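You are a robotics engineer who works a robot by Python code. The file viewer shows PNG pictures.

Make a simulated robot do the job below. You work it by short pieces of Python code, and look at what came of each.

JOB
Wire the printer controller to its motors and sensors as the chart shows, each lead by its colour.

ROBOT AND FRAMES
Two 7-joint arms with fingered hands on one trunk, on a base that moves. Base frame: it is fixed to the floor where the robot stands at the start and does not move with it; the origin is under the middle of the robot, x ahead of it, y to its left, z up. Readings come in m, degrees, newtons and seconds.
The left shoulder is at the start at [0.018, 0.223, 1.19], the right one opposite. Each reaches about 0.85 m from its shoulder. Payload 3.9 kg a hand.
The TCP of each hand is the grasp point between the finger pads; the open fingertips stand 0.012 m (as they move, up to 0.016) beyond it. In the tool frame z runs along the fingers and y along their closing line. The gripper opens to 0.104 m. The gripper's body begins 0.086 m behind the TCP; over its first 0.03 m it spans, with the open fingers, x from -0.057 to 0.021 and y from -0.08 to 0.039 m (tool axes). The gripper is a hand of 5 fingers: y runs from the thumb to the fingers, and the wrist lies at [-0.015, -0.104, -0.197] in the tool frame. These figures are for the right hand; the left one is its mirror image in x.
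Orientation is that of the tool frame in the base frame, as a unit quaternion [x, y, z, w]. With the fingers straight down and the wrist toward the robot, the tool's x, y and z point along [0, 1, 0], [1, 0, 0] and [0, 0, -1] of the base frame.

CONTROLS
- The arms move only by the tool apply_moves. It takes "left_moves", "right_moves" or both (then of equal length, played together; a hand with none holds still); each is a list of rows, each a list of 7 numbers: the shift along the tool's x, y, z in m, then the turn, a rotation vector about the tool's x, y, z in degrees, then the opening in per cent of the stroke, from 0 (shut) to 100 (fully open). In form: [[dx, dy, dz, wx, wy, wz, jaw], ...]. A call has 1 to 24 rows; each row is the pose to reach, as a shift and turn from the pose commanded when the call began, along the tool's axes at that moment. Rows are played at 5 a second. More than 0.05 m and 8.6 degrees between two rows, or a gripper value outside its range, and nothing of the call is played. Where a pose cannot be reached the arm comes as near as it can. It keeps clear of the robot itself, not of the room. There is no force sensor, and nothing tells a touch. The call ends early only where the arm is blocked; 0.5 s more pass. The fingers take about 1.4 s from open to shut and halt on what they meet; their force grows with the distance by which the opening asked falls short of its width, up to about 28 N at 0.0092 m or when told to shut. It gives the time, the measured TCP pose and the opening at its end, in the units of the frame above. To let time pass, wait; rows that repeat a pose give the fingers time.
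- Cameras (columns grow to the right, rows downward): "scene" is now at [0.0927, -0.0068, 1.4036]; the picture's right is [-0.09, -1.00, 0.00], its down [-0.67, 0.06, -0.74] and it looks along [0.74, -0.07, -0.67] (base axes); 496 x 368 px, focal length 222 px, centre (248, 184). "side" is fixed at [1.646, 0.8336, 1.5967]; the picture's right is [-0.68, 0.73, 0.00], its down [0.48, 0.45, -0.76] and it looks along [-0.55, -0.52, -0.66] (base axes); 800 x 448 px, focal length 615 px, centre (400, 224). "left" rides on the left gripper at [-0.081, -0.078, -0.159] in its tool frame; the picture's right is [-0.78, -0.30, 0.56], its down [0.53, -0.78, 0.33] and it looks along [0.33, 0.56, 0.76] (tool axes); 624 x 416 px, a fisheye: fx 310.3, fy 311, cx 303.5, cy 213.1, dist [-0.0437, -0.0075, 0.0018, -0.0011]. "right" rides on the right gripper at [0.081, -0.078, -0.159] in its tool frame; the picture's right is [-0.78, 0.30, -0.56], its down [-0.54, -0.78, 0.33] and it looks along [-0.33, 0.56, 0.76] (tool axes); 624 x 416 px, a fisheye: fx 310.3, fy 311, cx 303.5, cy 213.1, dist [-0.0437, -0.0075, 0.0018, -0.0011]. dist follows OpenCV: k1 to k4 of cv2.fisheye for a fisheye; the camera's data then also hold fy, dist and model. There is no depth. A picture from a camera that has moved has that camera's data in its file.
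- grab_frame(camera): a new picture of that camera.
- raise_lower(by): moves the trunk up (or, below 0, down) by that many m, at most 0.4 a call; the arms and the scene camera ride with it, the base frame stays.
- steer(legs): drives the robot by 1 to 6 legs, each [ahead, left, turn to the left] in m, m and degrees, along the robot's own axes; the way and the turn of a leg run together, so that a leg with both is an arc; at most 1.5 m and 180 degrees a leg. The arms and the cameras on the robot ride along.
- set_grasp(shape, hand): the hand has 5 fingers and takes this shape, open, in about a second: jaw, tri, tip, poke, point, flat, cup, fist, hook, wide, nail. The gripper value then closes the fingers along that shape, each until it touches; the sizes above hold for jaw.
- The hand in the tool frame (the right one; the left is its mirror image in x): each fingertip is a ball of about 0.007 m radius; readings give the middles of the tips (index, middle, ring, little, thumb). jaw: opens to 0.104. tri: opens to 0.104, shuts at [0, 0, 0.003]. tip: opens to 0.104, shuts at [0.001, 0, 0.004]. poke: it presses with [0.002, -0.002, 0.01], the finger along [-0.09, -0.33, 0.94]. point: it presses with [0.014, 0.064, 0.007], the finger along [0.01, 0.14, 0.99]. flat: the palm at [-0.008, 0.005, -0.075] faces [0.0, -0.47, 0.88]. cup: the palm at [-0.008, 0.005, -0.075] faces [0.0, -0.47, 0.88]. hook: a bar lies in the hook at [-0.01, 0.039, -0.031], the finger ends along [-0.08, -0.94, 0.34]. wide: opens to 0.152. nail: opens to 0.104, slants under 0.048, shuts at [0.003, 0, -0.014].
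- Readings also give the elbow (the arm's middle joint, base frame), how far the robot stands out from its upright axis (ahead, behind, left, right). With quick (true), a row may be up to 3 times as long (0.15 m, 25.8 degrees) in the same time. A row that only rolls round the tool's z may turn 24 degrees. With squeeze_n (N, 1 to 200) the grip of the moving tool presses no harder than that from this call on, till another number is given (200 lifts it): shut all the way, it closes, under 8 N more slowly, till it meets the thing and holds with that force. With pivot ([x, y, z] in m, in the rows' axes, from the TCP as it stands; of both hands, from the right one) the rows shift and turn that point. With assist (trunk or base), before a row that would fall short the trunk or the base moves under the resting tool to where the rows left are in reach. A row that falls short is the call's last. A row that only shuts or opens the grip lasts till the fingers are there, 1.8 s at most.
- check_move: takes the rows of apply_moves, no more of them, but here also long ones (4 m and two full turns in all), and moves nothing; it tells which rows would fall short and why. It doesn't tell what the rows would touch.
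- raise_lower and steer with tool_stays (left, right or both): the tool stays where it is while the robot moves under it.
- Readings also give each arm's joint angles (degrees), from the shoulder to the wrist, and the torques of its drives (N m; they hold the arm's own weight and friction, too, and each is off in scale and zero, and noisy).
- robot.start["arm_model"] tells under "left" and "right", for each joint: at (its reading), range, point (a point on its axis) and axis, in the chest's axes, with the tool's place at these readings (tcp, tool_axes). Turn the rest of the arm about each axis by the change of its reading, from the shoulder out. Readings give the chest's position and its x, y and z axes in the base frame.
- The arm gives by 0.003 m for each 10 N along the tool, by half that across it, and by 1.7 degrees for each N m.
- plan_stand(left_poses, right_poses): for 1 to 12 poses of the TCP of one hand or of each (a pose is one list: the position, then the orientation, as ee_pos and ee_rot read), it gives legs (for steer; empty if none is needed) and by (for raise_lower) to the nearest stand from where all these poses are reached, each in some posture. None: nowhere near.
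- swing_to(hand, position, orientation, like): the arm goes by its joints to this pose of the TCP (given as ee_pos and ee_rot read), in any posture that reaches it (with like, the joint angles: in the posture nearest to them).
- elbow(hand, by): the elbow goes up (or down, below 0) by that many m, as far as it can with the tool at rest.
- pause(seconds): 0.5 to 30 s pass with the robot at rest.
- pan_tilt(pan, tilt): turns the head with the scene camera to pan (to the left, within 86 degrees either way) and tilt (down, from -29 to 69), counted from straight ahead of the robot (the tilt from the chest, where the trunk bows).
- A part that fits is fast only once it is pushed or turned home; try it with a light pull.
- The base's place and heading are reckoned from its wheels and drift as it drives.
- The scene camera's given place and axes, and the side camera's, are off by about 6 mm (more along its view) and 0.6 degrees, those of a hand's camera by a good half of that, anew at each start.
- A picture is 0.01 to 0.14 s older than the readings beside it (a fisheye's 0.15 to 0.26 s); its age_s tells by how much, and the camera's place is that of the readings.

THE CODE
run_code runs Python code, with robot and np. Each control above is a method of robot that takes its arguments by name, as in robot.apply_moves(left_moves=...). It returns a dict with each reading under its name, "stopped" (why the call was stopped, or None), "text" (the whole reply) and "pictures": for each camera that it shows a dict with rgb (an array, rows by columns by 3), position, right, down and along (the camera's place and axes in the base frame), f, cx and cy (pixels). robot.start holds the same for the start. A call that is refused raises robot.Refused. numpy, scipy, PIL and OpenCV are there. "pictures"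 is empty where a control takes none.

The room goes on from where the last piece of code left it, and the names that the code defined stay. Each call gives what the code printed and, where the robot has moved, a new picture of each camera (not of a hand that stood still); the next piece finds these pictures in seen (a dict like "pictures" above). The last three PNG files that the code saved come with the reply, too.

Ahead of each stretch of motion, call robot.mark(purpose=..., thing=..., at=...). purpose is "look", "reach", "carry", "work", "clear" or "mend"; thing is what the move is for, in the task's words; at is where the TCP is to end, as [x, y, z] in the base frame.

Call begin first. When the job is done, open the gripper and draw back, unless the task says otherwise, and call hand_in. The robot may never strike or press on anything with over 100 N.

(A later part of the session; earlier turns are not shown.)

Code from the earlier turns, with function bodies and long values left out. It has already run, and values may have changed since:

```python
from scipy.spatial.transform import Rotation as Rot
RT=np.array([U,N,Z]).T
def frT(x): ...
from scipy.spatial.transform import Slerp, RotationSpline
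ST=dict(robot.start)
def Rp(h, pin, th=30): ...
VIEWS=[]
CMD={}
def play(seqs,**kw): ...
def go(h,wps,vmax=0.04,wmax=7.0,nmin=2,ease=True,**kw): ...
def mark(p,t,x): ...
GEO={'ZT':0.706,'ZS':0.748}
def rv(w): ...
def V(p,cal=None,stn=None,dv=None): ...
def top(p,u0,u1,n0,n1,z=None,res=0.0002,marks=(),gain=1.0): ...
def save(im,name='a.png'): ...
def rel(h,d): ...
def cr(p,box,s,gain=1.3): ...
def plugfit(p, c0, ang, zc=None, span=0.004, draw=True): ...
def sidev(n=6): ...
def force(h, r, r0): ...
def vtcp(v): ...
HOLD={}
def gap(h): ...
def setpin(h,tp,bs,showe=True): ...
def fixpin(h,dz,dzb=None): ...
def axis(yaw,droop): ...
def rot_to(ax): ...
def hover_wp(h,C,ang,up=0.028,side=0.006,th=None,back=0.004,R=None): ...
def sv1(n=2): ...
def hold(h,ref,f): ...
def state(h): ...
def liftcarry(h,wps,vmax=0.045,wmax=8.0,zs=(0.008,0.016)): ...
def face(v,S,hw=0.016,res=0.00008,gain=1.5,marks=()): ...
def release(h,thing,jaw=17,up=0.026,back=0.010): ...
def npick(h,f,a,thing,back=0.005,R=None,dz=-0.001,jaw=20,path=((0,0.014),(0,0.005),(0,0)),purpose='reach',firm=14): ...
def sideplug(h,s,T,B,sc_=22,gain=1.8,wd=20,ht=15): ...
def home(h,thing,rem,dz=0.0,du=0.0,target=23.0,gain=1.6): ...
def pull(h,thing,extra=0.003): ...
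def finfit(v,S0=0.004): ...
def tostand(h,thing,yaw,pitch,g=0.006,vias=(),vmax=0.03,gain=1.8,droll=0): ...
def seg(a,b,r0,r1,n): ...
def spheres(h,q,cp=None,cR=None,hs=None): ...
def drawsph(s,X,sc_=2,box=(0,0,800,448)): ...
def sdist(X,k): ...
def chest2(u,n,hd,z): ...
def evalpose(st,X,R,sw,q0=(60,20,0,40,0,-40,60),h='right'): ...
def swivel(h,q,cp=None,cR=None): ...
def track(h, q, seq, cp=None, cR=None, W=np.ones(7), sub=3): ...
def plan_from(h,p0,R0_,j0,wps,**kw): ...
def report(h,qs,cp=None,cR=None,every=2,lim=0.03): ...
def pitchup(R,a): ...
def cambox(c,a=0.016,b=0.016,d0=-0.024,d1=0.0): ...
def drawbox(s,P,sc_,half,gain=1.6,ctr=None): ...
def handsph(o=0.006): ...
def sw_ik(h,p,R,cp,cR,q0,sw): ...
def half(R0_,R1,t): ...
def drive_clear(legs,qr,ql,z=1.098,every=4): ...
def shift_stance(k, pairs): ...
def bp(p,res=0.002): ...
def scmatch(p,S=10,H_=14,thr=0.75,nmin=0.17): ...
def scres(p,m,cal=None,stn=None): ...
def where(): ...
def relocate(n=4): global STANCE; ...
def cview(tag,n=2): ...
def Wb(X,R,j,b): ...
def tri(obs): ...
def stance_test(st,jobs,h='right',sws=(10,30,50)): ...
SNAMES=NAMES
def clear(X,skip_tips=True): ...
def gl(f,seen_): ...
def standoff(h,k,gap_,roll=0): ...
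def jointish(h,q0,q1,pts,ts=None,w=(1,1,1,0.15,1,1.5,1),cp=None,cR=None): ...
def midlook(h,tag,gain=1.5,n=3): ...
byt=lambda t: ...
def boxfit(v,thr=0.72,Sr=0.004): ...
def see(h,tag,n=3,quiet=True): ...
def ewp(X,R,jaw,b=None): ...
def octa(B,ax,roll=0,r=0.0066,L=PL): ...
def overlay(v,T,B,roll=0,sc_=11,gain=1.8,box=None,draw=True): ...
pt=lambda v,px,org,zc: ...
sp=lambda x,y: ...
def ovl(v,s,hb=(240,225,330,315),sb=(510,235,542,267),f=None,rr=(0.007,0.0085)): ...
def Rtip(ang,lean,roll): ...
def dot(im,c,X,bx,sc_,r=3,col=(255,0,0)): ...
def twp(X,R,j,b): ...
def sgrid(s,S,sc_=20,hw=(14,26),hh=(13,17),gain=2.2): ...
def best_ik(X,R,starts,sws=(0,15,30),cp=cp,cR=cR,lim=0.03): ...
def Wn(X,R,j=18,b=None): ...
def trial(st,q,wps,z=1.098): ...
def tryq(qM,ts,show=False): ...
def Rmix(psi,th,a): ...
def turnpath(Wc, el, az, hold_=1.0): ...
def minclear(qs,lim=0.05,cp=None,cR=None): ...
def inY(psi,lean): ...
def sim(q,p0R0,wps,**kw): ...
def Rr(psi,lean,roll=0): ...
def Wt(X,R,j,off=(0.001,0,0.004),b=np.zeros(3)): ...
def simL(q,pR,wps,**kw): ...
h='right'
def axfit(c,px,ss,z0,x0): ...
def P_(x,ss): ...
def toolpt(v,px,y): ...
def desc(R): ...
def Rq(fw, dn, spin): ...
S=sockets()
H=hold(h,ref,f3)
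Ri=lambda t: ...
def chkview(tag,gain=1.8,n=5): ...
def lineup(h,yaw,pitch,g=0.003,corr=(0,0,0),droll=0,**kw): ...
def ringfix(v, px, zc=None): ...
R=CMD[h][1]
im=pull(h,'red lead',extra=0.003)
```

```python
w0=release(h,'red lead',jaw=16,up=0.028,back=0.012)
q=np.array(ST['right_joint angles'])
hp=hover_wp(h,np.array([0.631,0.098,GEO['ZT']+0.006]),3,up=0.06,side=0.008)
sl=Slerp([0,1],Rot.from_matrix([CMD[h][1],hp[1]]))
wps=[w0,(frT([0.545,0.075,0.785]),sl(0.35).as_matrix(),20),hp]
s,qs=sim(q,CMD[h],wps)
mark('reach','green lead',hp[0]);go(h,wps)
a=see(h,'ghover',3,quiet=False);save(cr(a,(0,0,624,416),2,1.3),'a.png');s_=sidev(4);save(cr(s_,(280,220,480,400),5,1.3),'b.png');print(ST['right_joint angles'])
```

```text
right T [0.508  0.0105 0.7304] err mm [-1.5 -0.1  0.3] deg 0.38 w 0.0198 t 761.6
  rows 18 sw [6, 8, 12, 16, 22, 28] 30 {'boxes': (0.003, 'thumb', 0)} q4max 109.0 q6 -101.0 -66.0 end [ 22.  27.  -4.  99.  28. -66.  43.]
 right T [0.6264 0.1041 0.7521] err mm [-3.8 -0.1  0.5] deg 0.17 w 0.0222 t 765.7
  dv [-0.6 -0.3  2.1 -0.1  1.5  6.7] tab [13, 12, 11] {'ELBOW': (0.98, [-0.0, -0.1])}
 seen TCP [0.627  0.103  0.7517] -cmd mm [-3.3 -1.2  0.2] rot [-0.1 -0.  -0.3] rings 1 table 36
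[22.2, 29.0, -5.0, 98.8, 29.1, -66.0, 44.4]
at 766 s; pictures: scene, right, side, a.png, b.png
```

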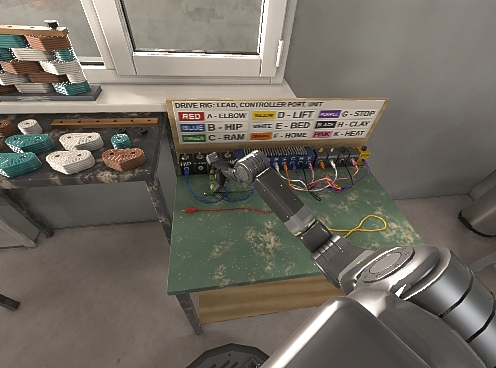

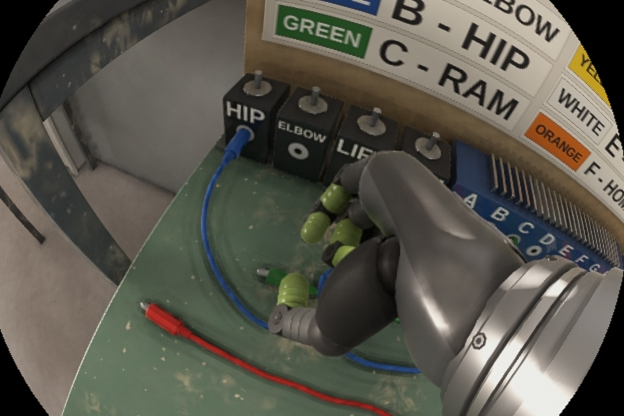

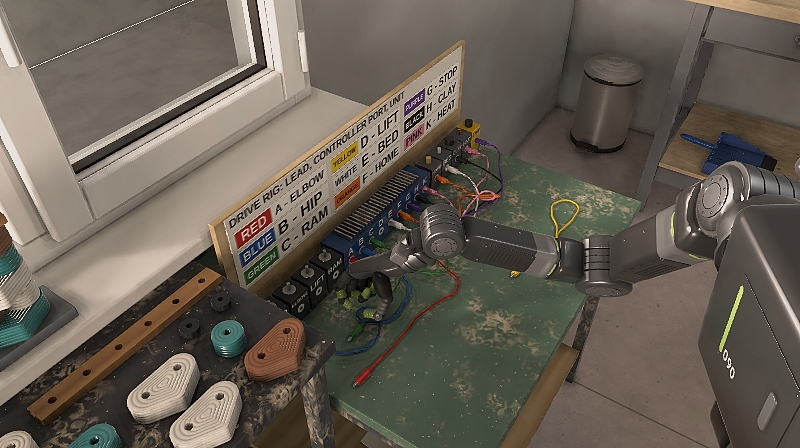

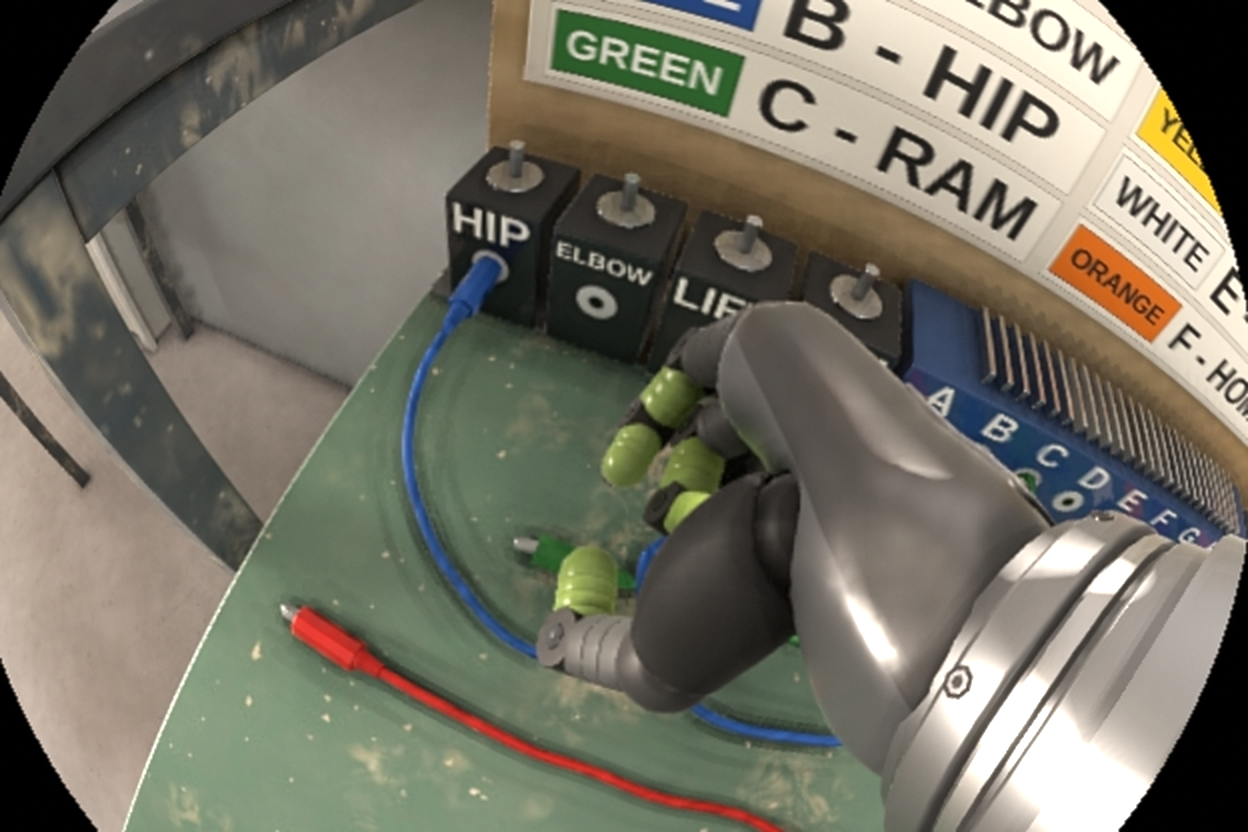

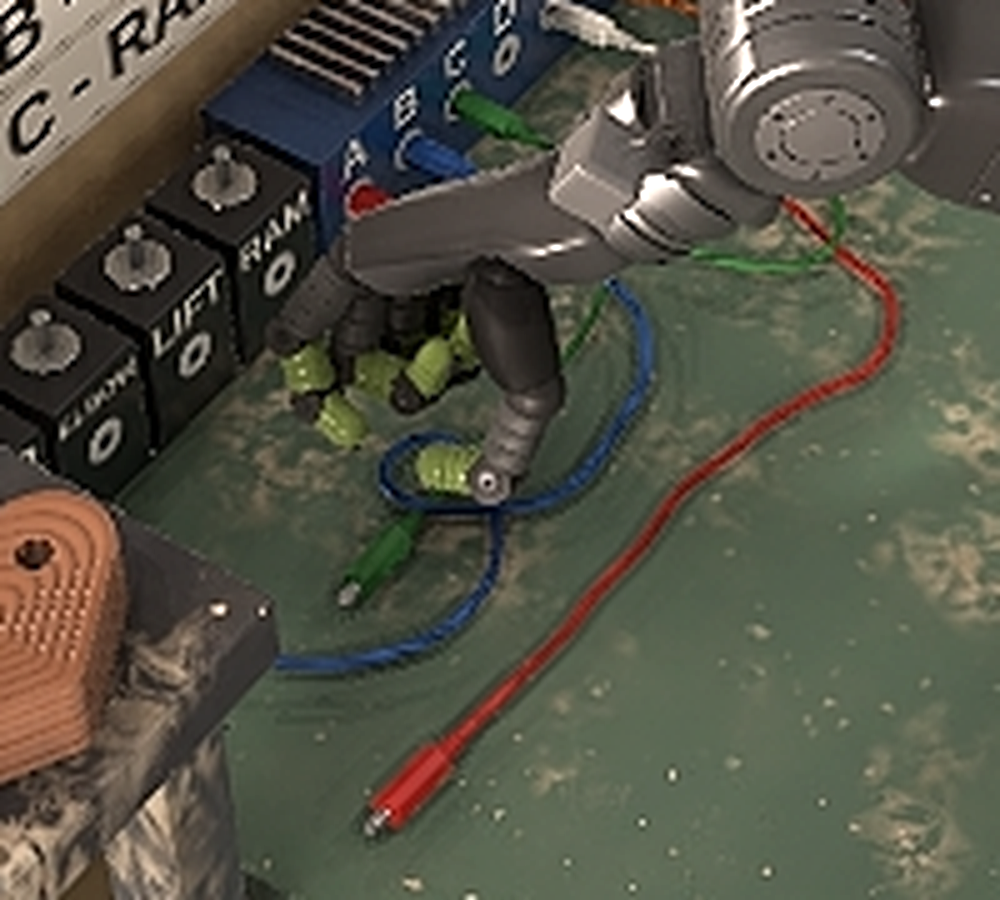

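```python
f=plugfit(VIEWS[269],(0.631,0.098),3);C,ang=f[0],f[1]
hv=hover_wp(h,C,ang,up=0.026,side=0.009);go(h,[hv],nmin=3)
a=see(h,'hover',4,quiet=False);f2=plugfit(a,C[:2],ang);save(np.hstack([f[2],f2[2]]),'a.png');save(top(a,0.53,0.73,0.0,0.17,res=0.0002,gain=1.5),'b.png')
```

```text
plug [0.6323 0.0973 0.7048] pin 2.2 score 0.7
 right T [0.6291 0.1049 0.7175] err mm [-2.6  0.4 -0.1] deg 0.37 w 0.0222 t 766.7
  dv [ 0.  -3.2 -1.1 -1.  -1.  -1.2] tab [13, 12, 12] {'D': (0.96, [0.0, 0.1]), 'ELBOW': (0.98, [-0.1, -0.1])}
 seen TCP [0.63   0.1037 0.7204] -cmd mm [-1.7 -0.8  2.8] rot [-0.  -0.   0.3] rings 2 table 37
 plug [0.632  0.098  0.7048] pin 1.0 score 0.59
at 767 s; pictures: scene, right, side, a.png, b.png
```

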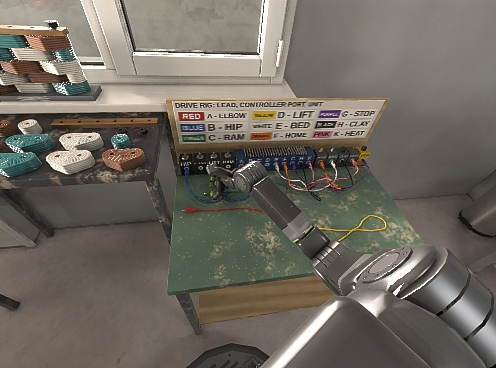

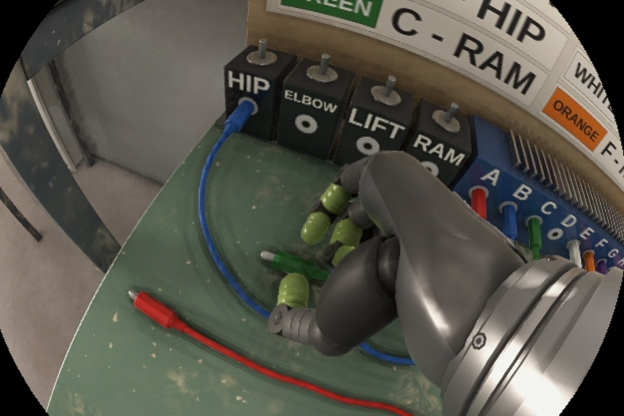

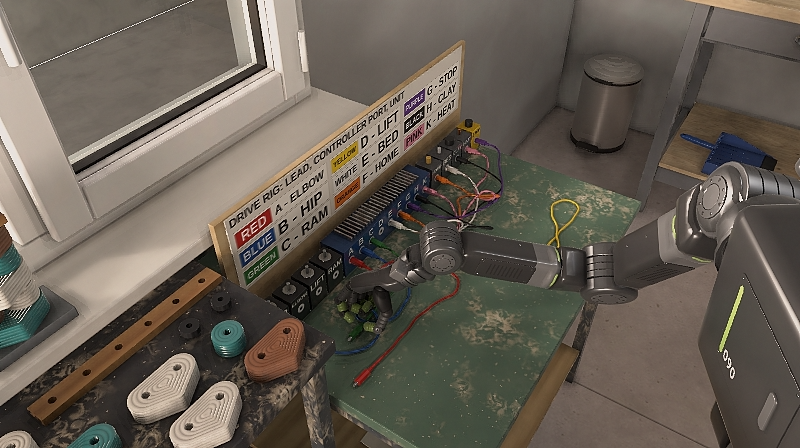

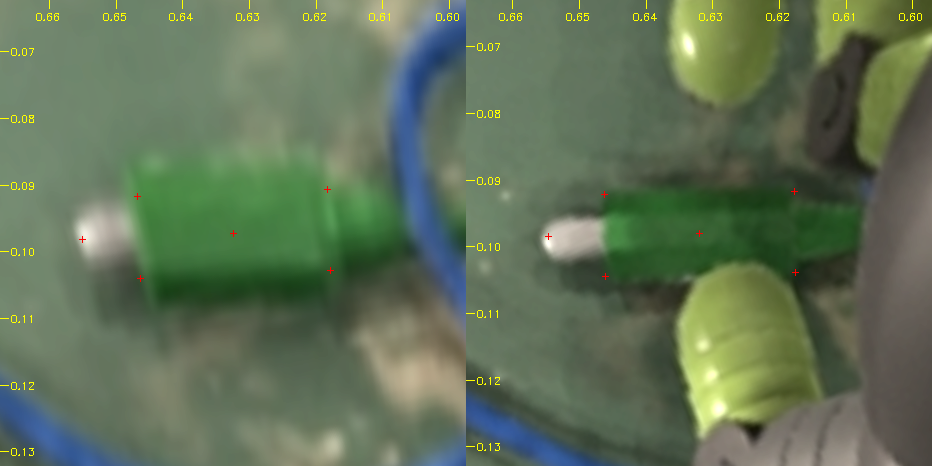

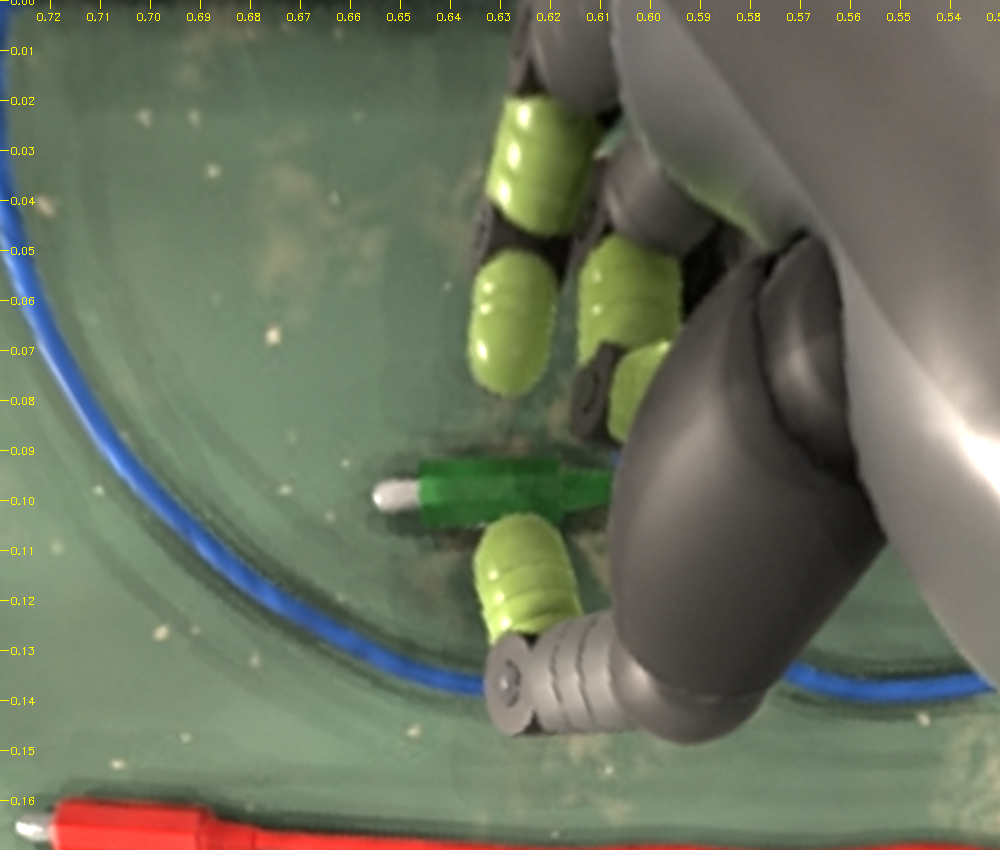

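```python
b_=np.array([-0.0017,-0.0008,0.0008]);ZT_=GEO['ZT'];q=np.array(ST['right_joint angles'])
wps=[Wn([0.627,0.099,ZT_+0.0135],Rp(h,1,28),22,b_),Wn([0.6265,0.087,ZT_+0.0115],Rp(h,-4,28),22,b_),Wn([0.625,0.072,ZT_+0.0115],Rp(h,-11,28),22,b_),Wn([0.6255,0.0745,ZT_+0.0125],Rp(h,-11,28),22,b_)]
s,qs=sim(q,CMD[h],wps,vmax=0.012)
mark('reach','green lead',wps[-1][0]);r0=dict(ST);go(h,wps,vmax=0.012);print(force(h,ST,r0))
a=see(h,'hover',4,quiet=False);save(top(a,0.53,0.73,0.0,0.17,res=0.0002,gain=1.5),'b.png');s_=sidev(4);save(cr(s_,(300,260,430,380),8,1.4),'a.png')
```

```text
rows 7 sw [31, 28, 24] 24 {'table': (0.029, 'fing', 4), 'boxes': (0.021, 'idx', 6)} q4max 95.0 q6 -60.0 -58.0 end [ 23.  20.  -4.  89.  12. -60.  55.]
 right T [0.6279 0.0739 0.6983] err mm [-3.5 -0.1  1.3] deg 0.19 w 0.0228 t 768.5
[ 1.6  0.2 -0.6]
  dv [-0.2 -1.   1.  -1.1 -0.5 -0.3] tab [8, 7, 7] {'D': (0.95, [-0.0, 0.1]), 'LIFT': (0.97, [-0.2, -0.1]), 'ELBOW': (0.97, [0.1, -0.2])}
 seen TCP [0.629  0.0726 0.6979] -cmd mm [-2.4 -1.3  0.9] rot [-0.1 -0.2  0.2] rings 3 table 22
at 769 s; pictures: scene, right, side, b.png, a.png
```

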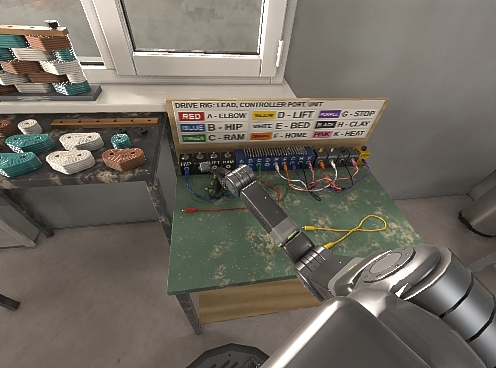

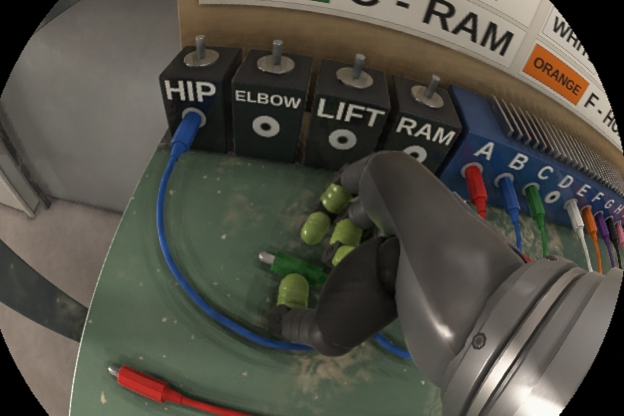

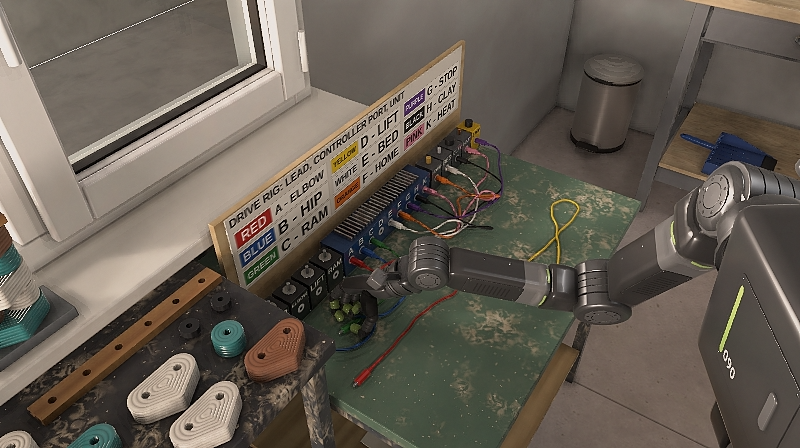

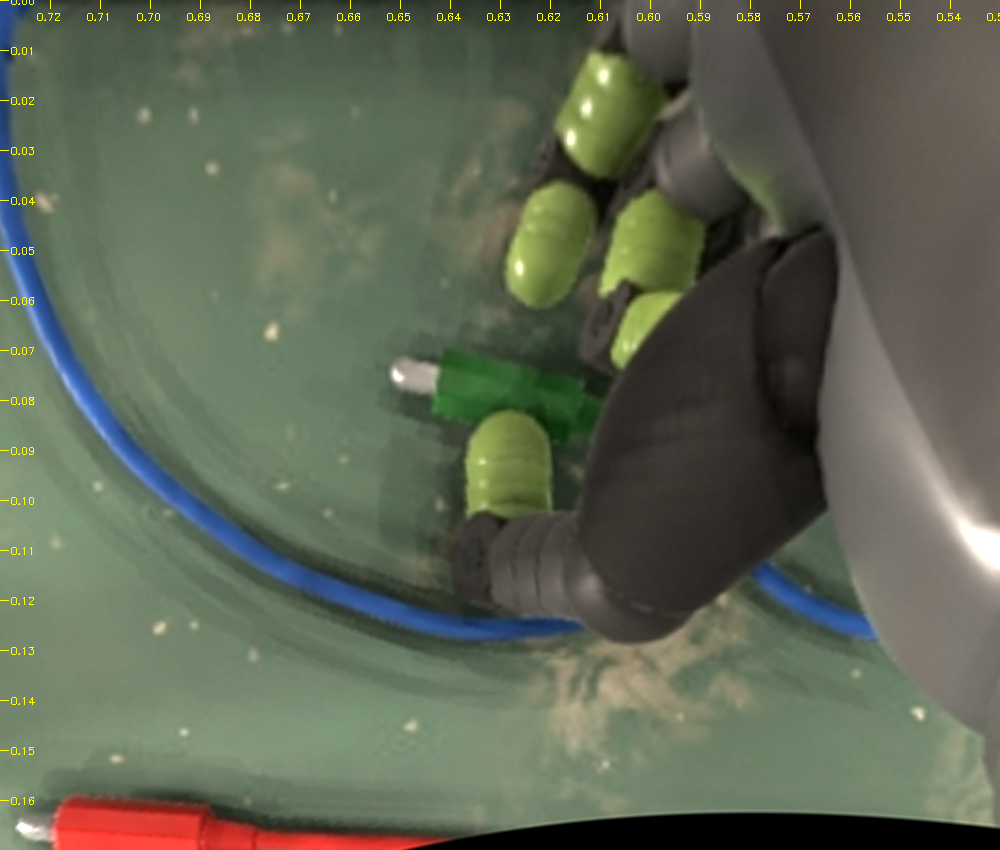

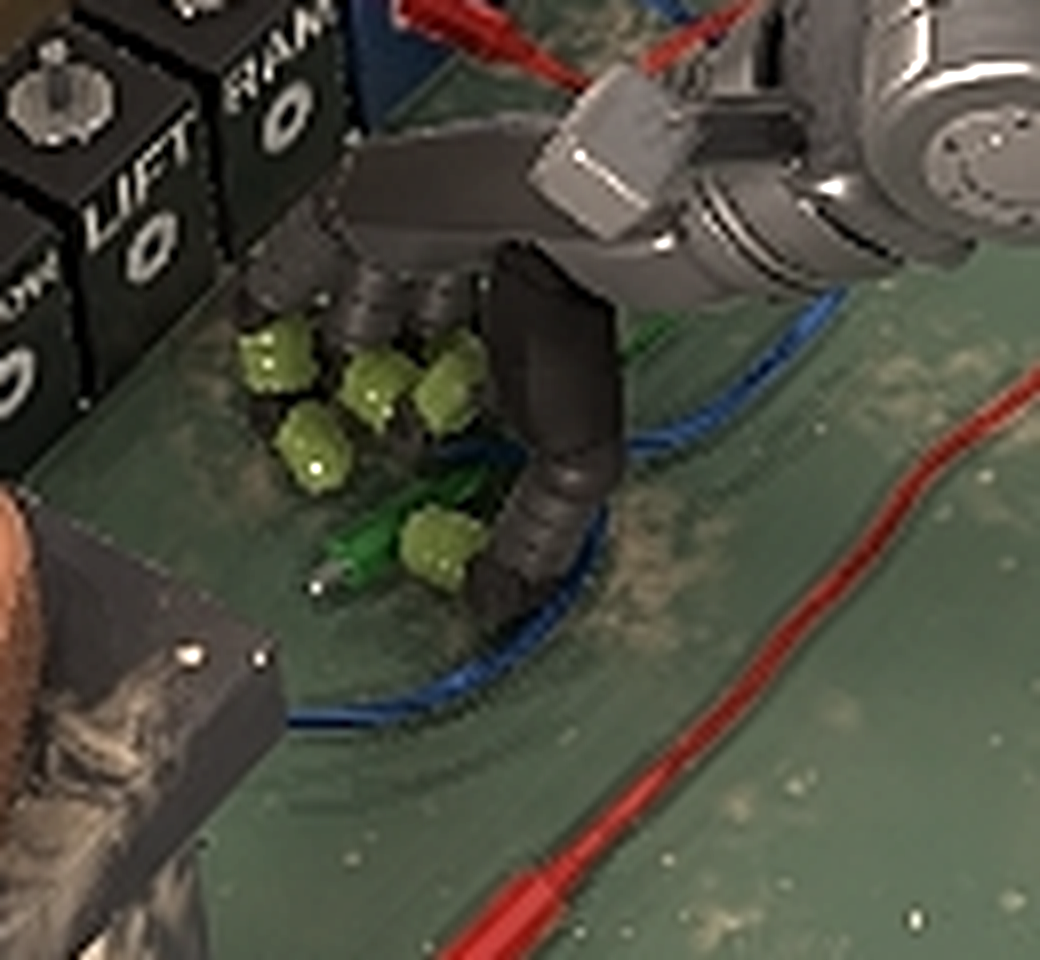

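```python
f2=plugfit(a,(0.6275,0.079),-12);yv=RT.T@Rp(h,f2[1],28)[:,1]
f2s=(f2[0]+yv*0.002,f2[1]);ref=npick(h,f2s,a,'green lead',dz=-0.0012,jaw=19,path=((0,0.003),(0,0)),firm=10)
f3=plugfit(ref,f2s[0][:2],f2[1]);save(np.hstack([f2[2],f3[2]]),'a.png');H=hold(h,ref,f3);H['k']='RAM';s_=sidev(4);save(cr(s_,(300,260,430,380),8,1.4),'b.png')
```

```text
plug [0.6287 0.0791 0.7048] pin -12.0 score 0.67
 right T [0.6263 0.0777 0.6953] err mm [-2.4  0.6  4.7] deg 0.63 w 0.0199 t 769.5
 table force [-0.4  1.  -3.3]
 right T [0.6263 0.0777 0.6958] err mm [-2.4  0.6  5.2] deg 0.41 w 0.0088 t 770.3
 gap 0.0248
 right T [0.6262 0.0778 0.695 ] err mm [-2.5  0.7  4.4] deg 0.41 w 0.007 t 771.3
 gap 0.0222 [ 0.3  0.8 -3.6]
 seen TCP [0.6262 0.0754 0.6936] -cmd mm [-2.5 -1.7  3. ] rot [-0.2 -0.1  0.3] rings 3 table 24
 tips z [8.8 9.9] gap 0.0222 [0.0035, 0.0093, -0.014] [0.0034, -0.0129, -0.0154]
 plug [0.6271 0.0772 0.7048] pin -13.6 score 0.67
 in tool [ 0.0058 -0.0019 -0.0097] [0.8815 0.0321 0.471 ]
 grip 18.7 mm behind the front
at 771 s; pictures: scene, right, side, a.png, b.png
```

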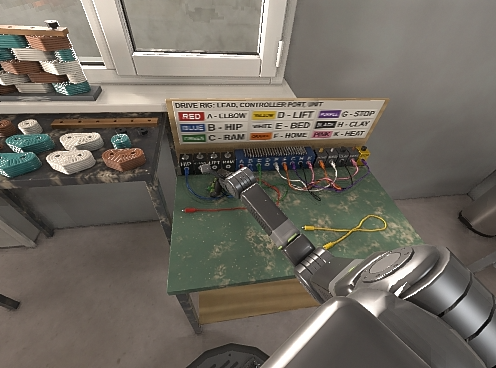

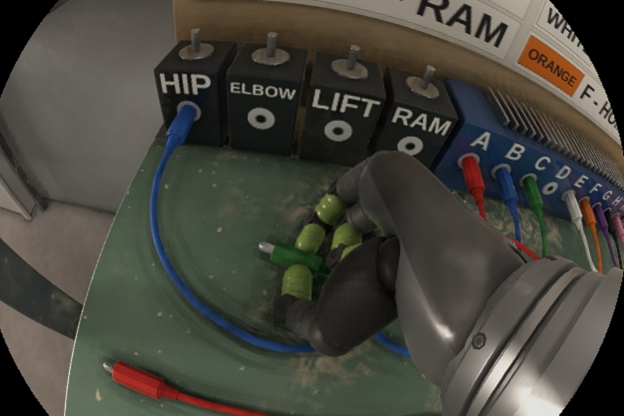

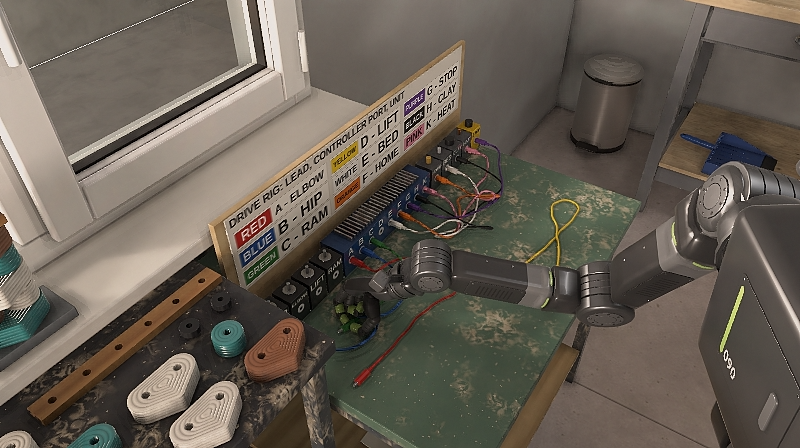

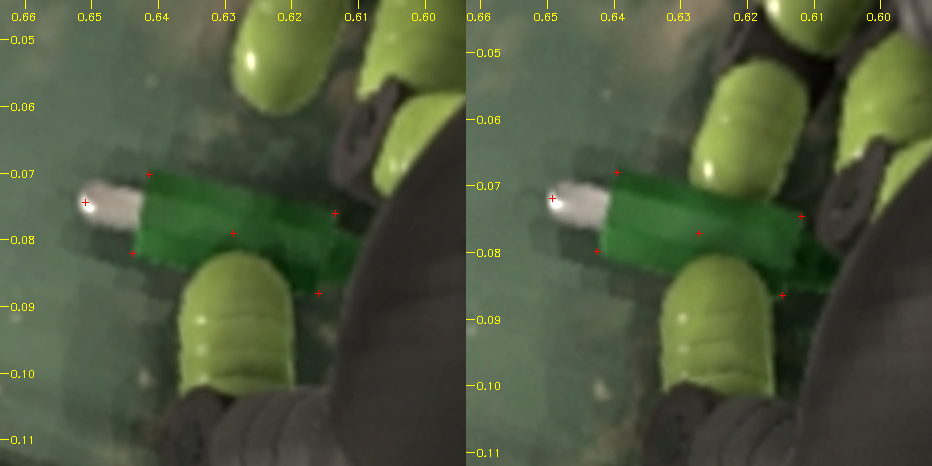

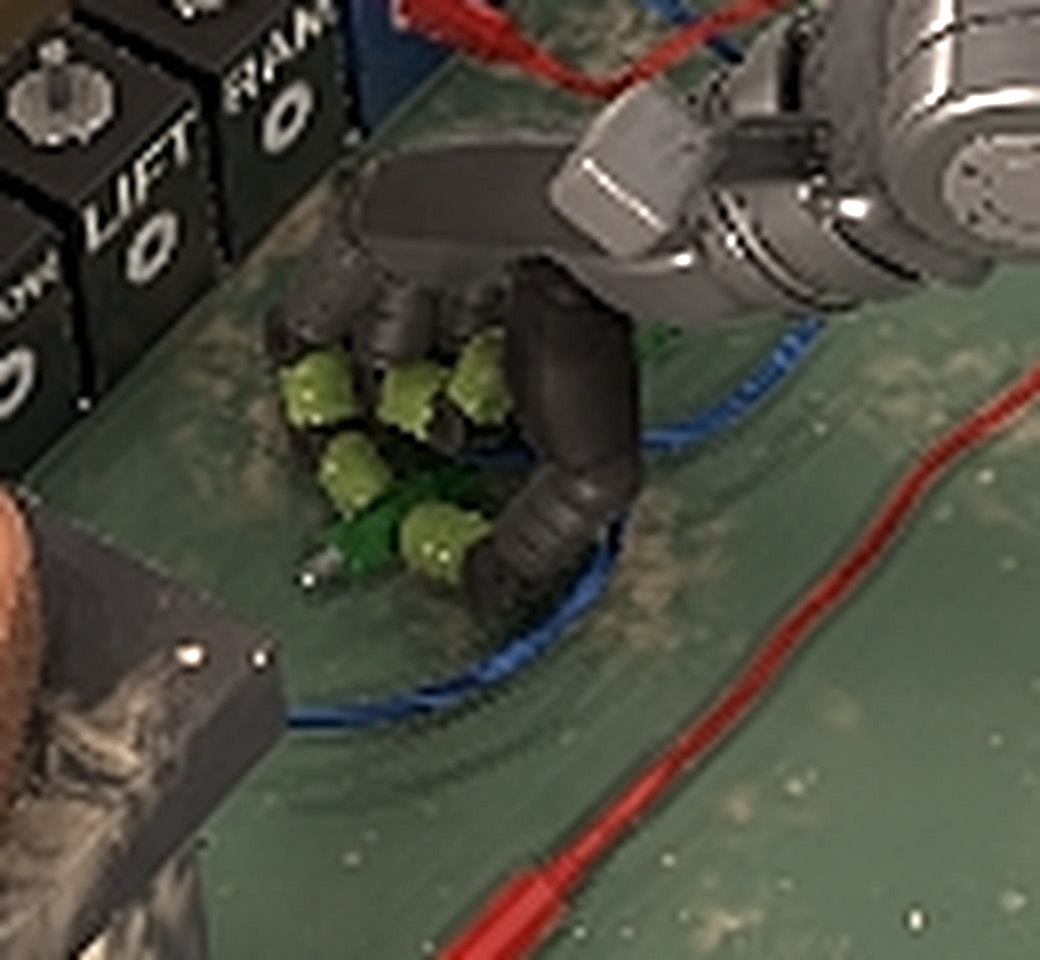

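```python
def plugpose(X,pin,roll=0,jaw=0):
    H=HOLD[h];R0_=vtcp(H['ref'])[1];a0=R0_@H['at'];Rn=rv([0,np.radians(roll),0])@rv([0,0,-np.pi/2-np.arctan2(a0[1],a0[0])])@R0_;Rn=rv([0,0,np.radians(pin+90)])@Rn
    return (frT(np.array(X)-Rn@H['pt']-BF),RT@Rn,jaw)
BF=np.array([-0.0025,-0.0008,0.0003]);CS=V(sv1(1))['position'];print(CS)
def visib(q_,X):
    S_=spheres(h,q_);d=CS-X;d/=np.linalg.norm(d);w=S_[:,:3]-X;t=np.clip(w@d,0,None);m=np.linalg.norm(w-t[:,None]*d,axis=1)-S_[:,3];i=m.argmin();return round(m[i],3),SNAMES[i]
q=np.array(ST['right_joint angles']);Sk=S['RAM']
for pin,rl,X in((-62,-2,[0.585,0.05,0.735]),(-75,-3,[0.572,0.045,0.738]),(-90,-4,Sk+[0,0.04,0]),(-90,-4,Sk+[0,0.028,0]),(-90,-8,Sk+[0,0.028,0]),(-90,2,Sk+[0,0.028,0])):
    w=plugpose(X,pin,rl);q_,e=sw_ik(h,w[0],w[1],None,None,(40,7,-3,65,-40,-95,115),10);d=np.array([np.cos(np.radians(pin)),np.sin(np.radians(pin)),0])
    print(pin,rl,[visib(q_,np.array(X)+d*s_) for s_ in(0.023,0.014,0.005)],minclear([q_],0.02))
```

```text
[1.1791 0.5664 1.5893]
-62 -2 [(np.float64(0.02), 'thumb'), (np.float64(0.013), 'thumb'), (np.float64(0.006), 'thumb')] {}
-75 -3 [(np.float64(0.017), 'thumb'), (np.float64(0.01), 'thumb'), (np.float64(0.002), 'thumb')] {}
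-90 -4 [(np.float64(-0.01), 'wrist'), (np.float64(-0.016), 'wrist'), (np.float64(-0.02), 'wrist')] {}
-90 -4 [(np.float64(-0.012), 'wrist'), (np.float64(-0.017), 'wrist'), (np.float64(-0.022), 'wrist')] {}
-90 -8 [(np.float64(-0.003), 'wrist'), (np.float64(-0.007), 'wrist'), (np.float64(-0.011), 'wrist')] {}
-90 2 [(np.float64(-0.019), 'wrist'), (np.float64(-0.026), 'wrist'), (np.float64(-0.032), 'wrist')] {}
at 771 s; pictures: none, as the robot has not moved
```

```python
wps=[plugpose([0.618,0.06,ZT_+0.016],-32),plugpose([0.596,0.049,ZT_+0.028],-56,-2),plugpose([0.572,0.047,0.740],-76,-3)]
seq=liftcarry(h,wps,vmax=0.02,wmax=6,zs=(0.008,));qs=track(h,q,seq,sub=1);print(len(seq),np.array(qs)[:,5].min().round(),minclear(qs,0.02))
mark('carry','green lead',standoff(h,'RAM',0.008,-4)[0]);play({h:seq});midlook(h,'RAMmid',gain=1.9);save(cr(H['s'],(290,240,420,360),8,1.4),'c.png')
```

```text
14 -88.0 {}
 right T [0.5709 0.0477 0.729 ] err mm [-2.2 -0.2  0.6] deg 0.19 w 0.0058 t 774.7
  dv [ 1.2  2.   0.   0.1 -3.1 -4.3] tab [20, 13, 13] {'D': (0.94, [0.0, 0.1]), 'RAM': (0.97, [-0.1, -0.1]), 'LIFT': (0.97, [-0.1, -0.1]), 'ELBOW': (0.97, [-0.1, -0.1])}
 seen TCP [0.5712 0.0483 0.7282] -cmd mm [-1.8  0.3 -0.1] rot [-0.1  0.1  0.3] rings 4 table 46
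 gap 0.0235 rigid T [0.5783 0.0261 0.7396] 14.3 0.0 cam [0.637 0.075 0.908]
 fingertip shift (tool) mm [-0.4 -0.1  0.6]
at 775 s; pictures: scene, right, side, a.png, b.png, c.png
```

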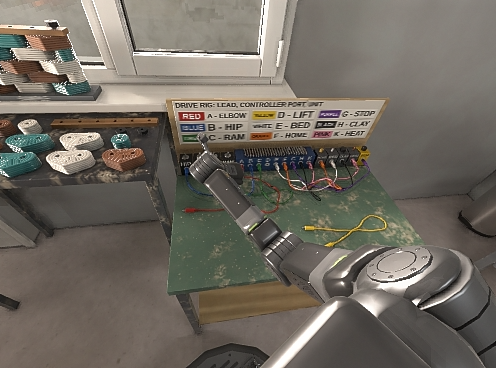

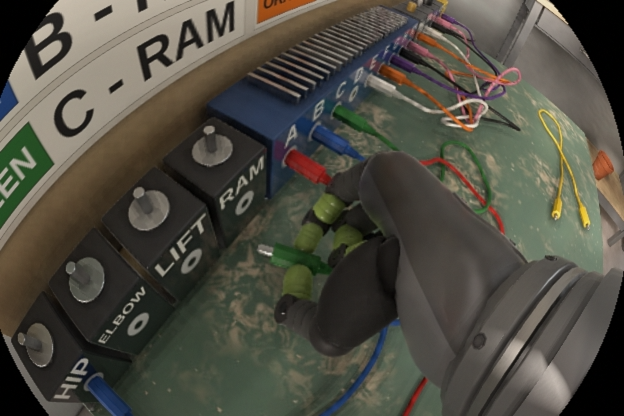

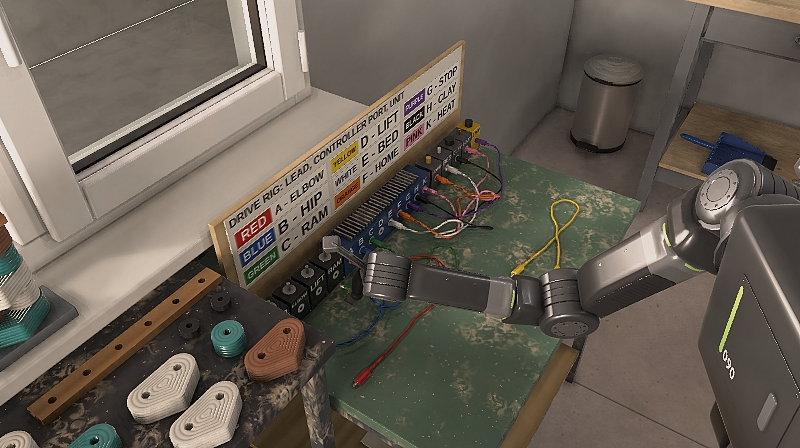

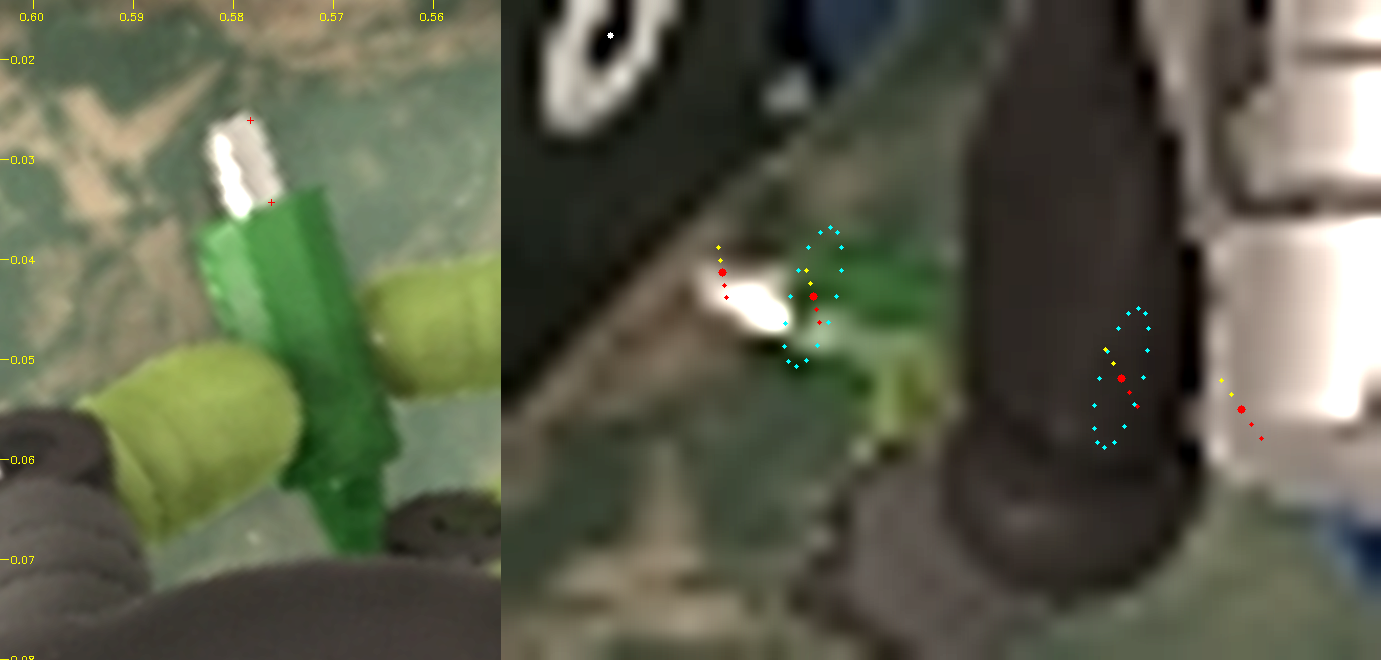

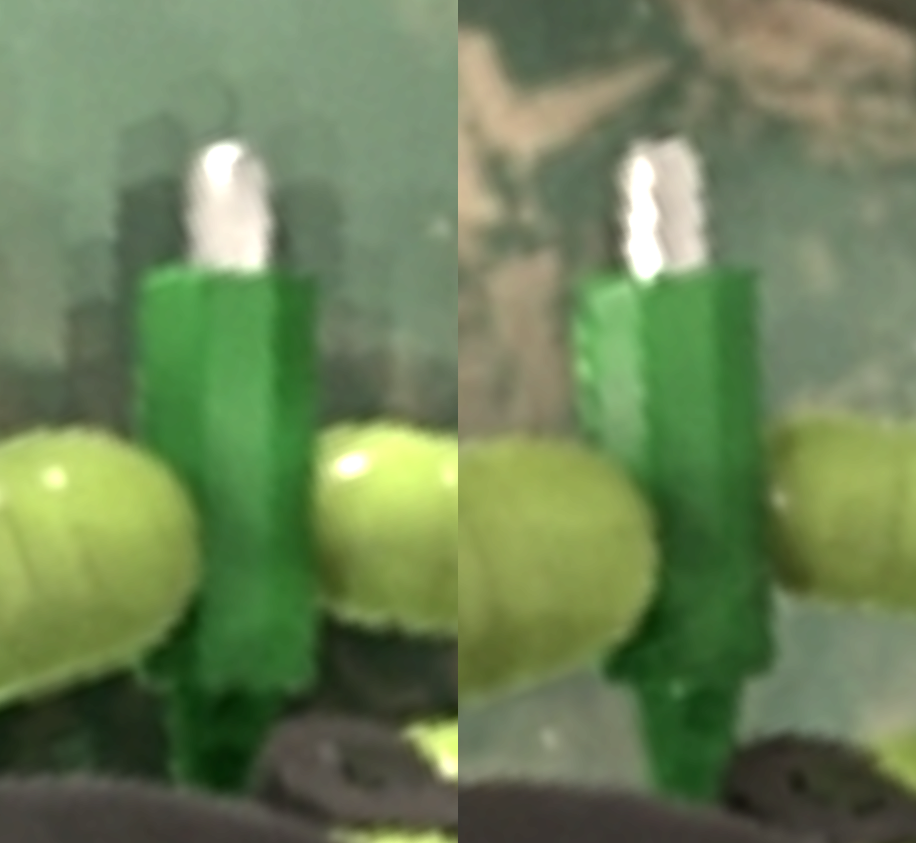

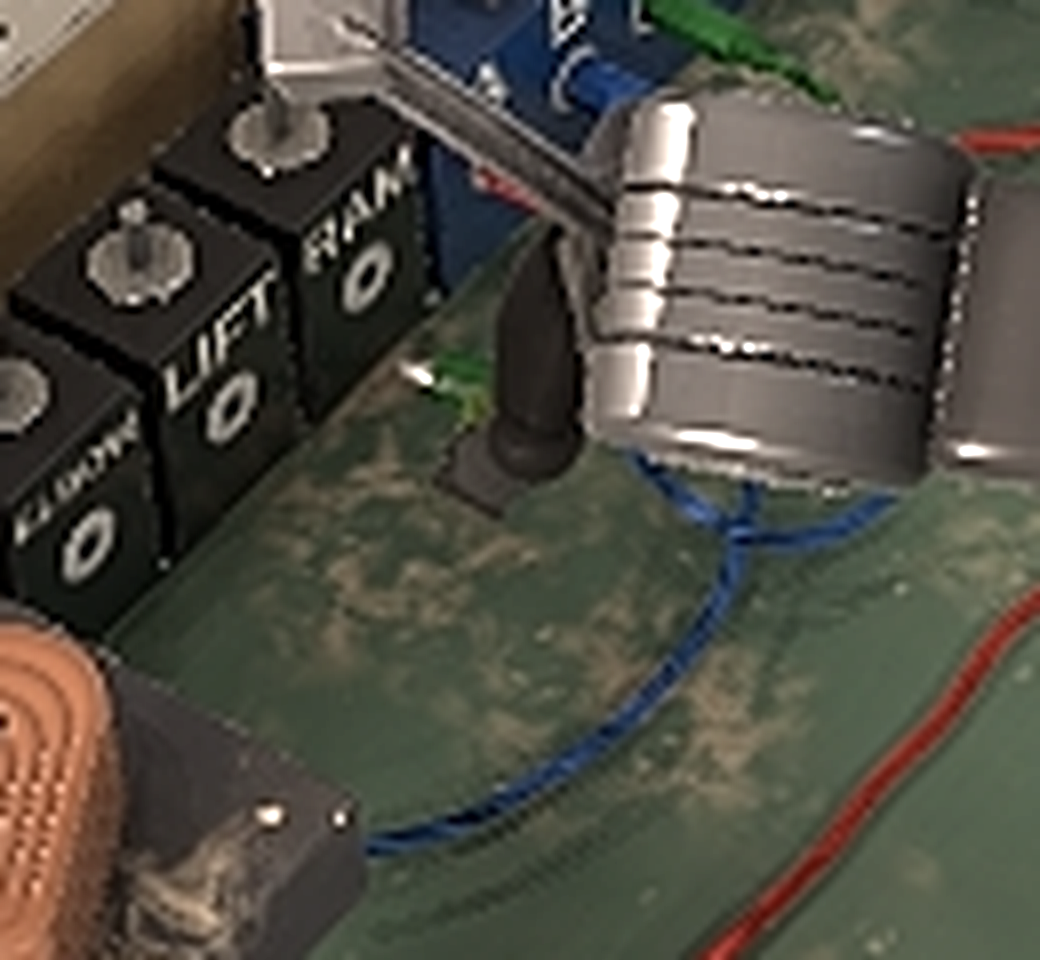

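```python
setpin(h,(231,118),(262,205),showe=False);fixpin(h,-1,-1);T,B,y_,p_=state(h);print(y_,p_)
save(sideplug(h,H['s'],T,B,sc_=30,gain=1.3,wd=16,ht=13),'a.png')
```

```text
tip-socket [19.1 25.6 -0.2]
19.612093708904126 0.0
at 775 s; pictures: a.png
```

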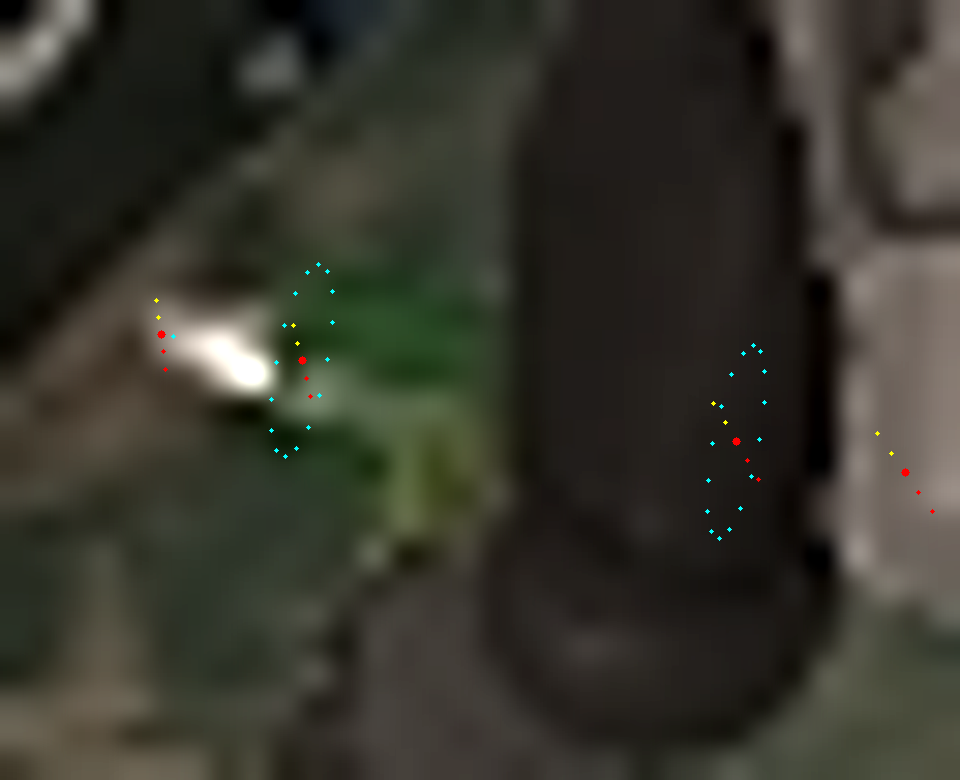

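```python
v0=H['v'];v0['bias']=v0['bias']*0.5+np.array([-0.0028,-0.0005,-0.0001])*0.5
c=V(v0);T=c['position']+c['R']@H['tipc'];Q=rot_to(axis(18.0,0)).T;p,_=vtcp(v0);Re=RT@Q@RT.T@CMD[h][1];pe=frT(Sk+[0,0.005,0]+Q@(p-T)-v0['bias'])
mark('carry','green lead',pe);go(h,[(pe+RT@np.array([0.001,0.008,0.0005]),Re,0),(pe,Re,0)],vmax=0.012)
v=chkview('RAMstand',gain=2.2);save(face(v,Sk,gain=2.0),'b.png');print(ST['right_joint angles'])
```

```text
right T [0.5594 0.0293 0.7284] err mm [-2.4 -0.  -0.2] deg 0.38 w 0.0058 t 776.3
 seen TCP [0.5605 0.0301 0.7296] -cmd mm [-1.3  0.8  1. ] rot [-0.  -0.1 -0. ] rings 2 table 71
 model tip [0.8 5.9 1.1] 1.3 -0.0 0.0235
[44.5, 7.8, -6.9, 64.9, -33.1, -99.5, 125.5]
at 779 s; pictures: scene, right, side, a.png, b.png
```

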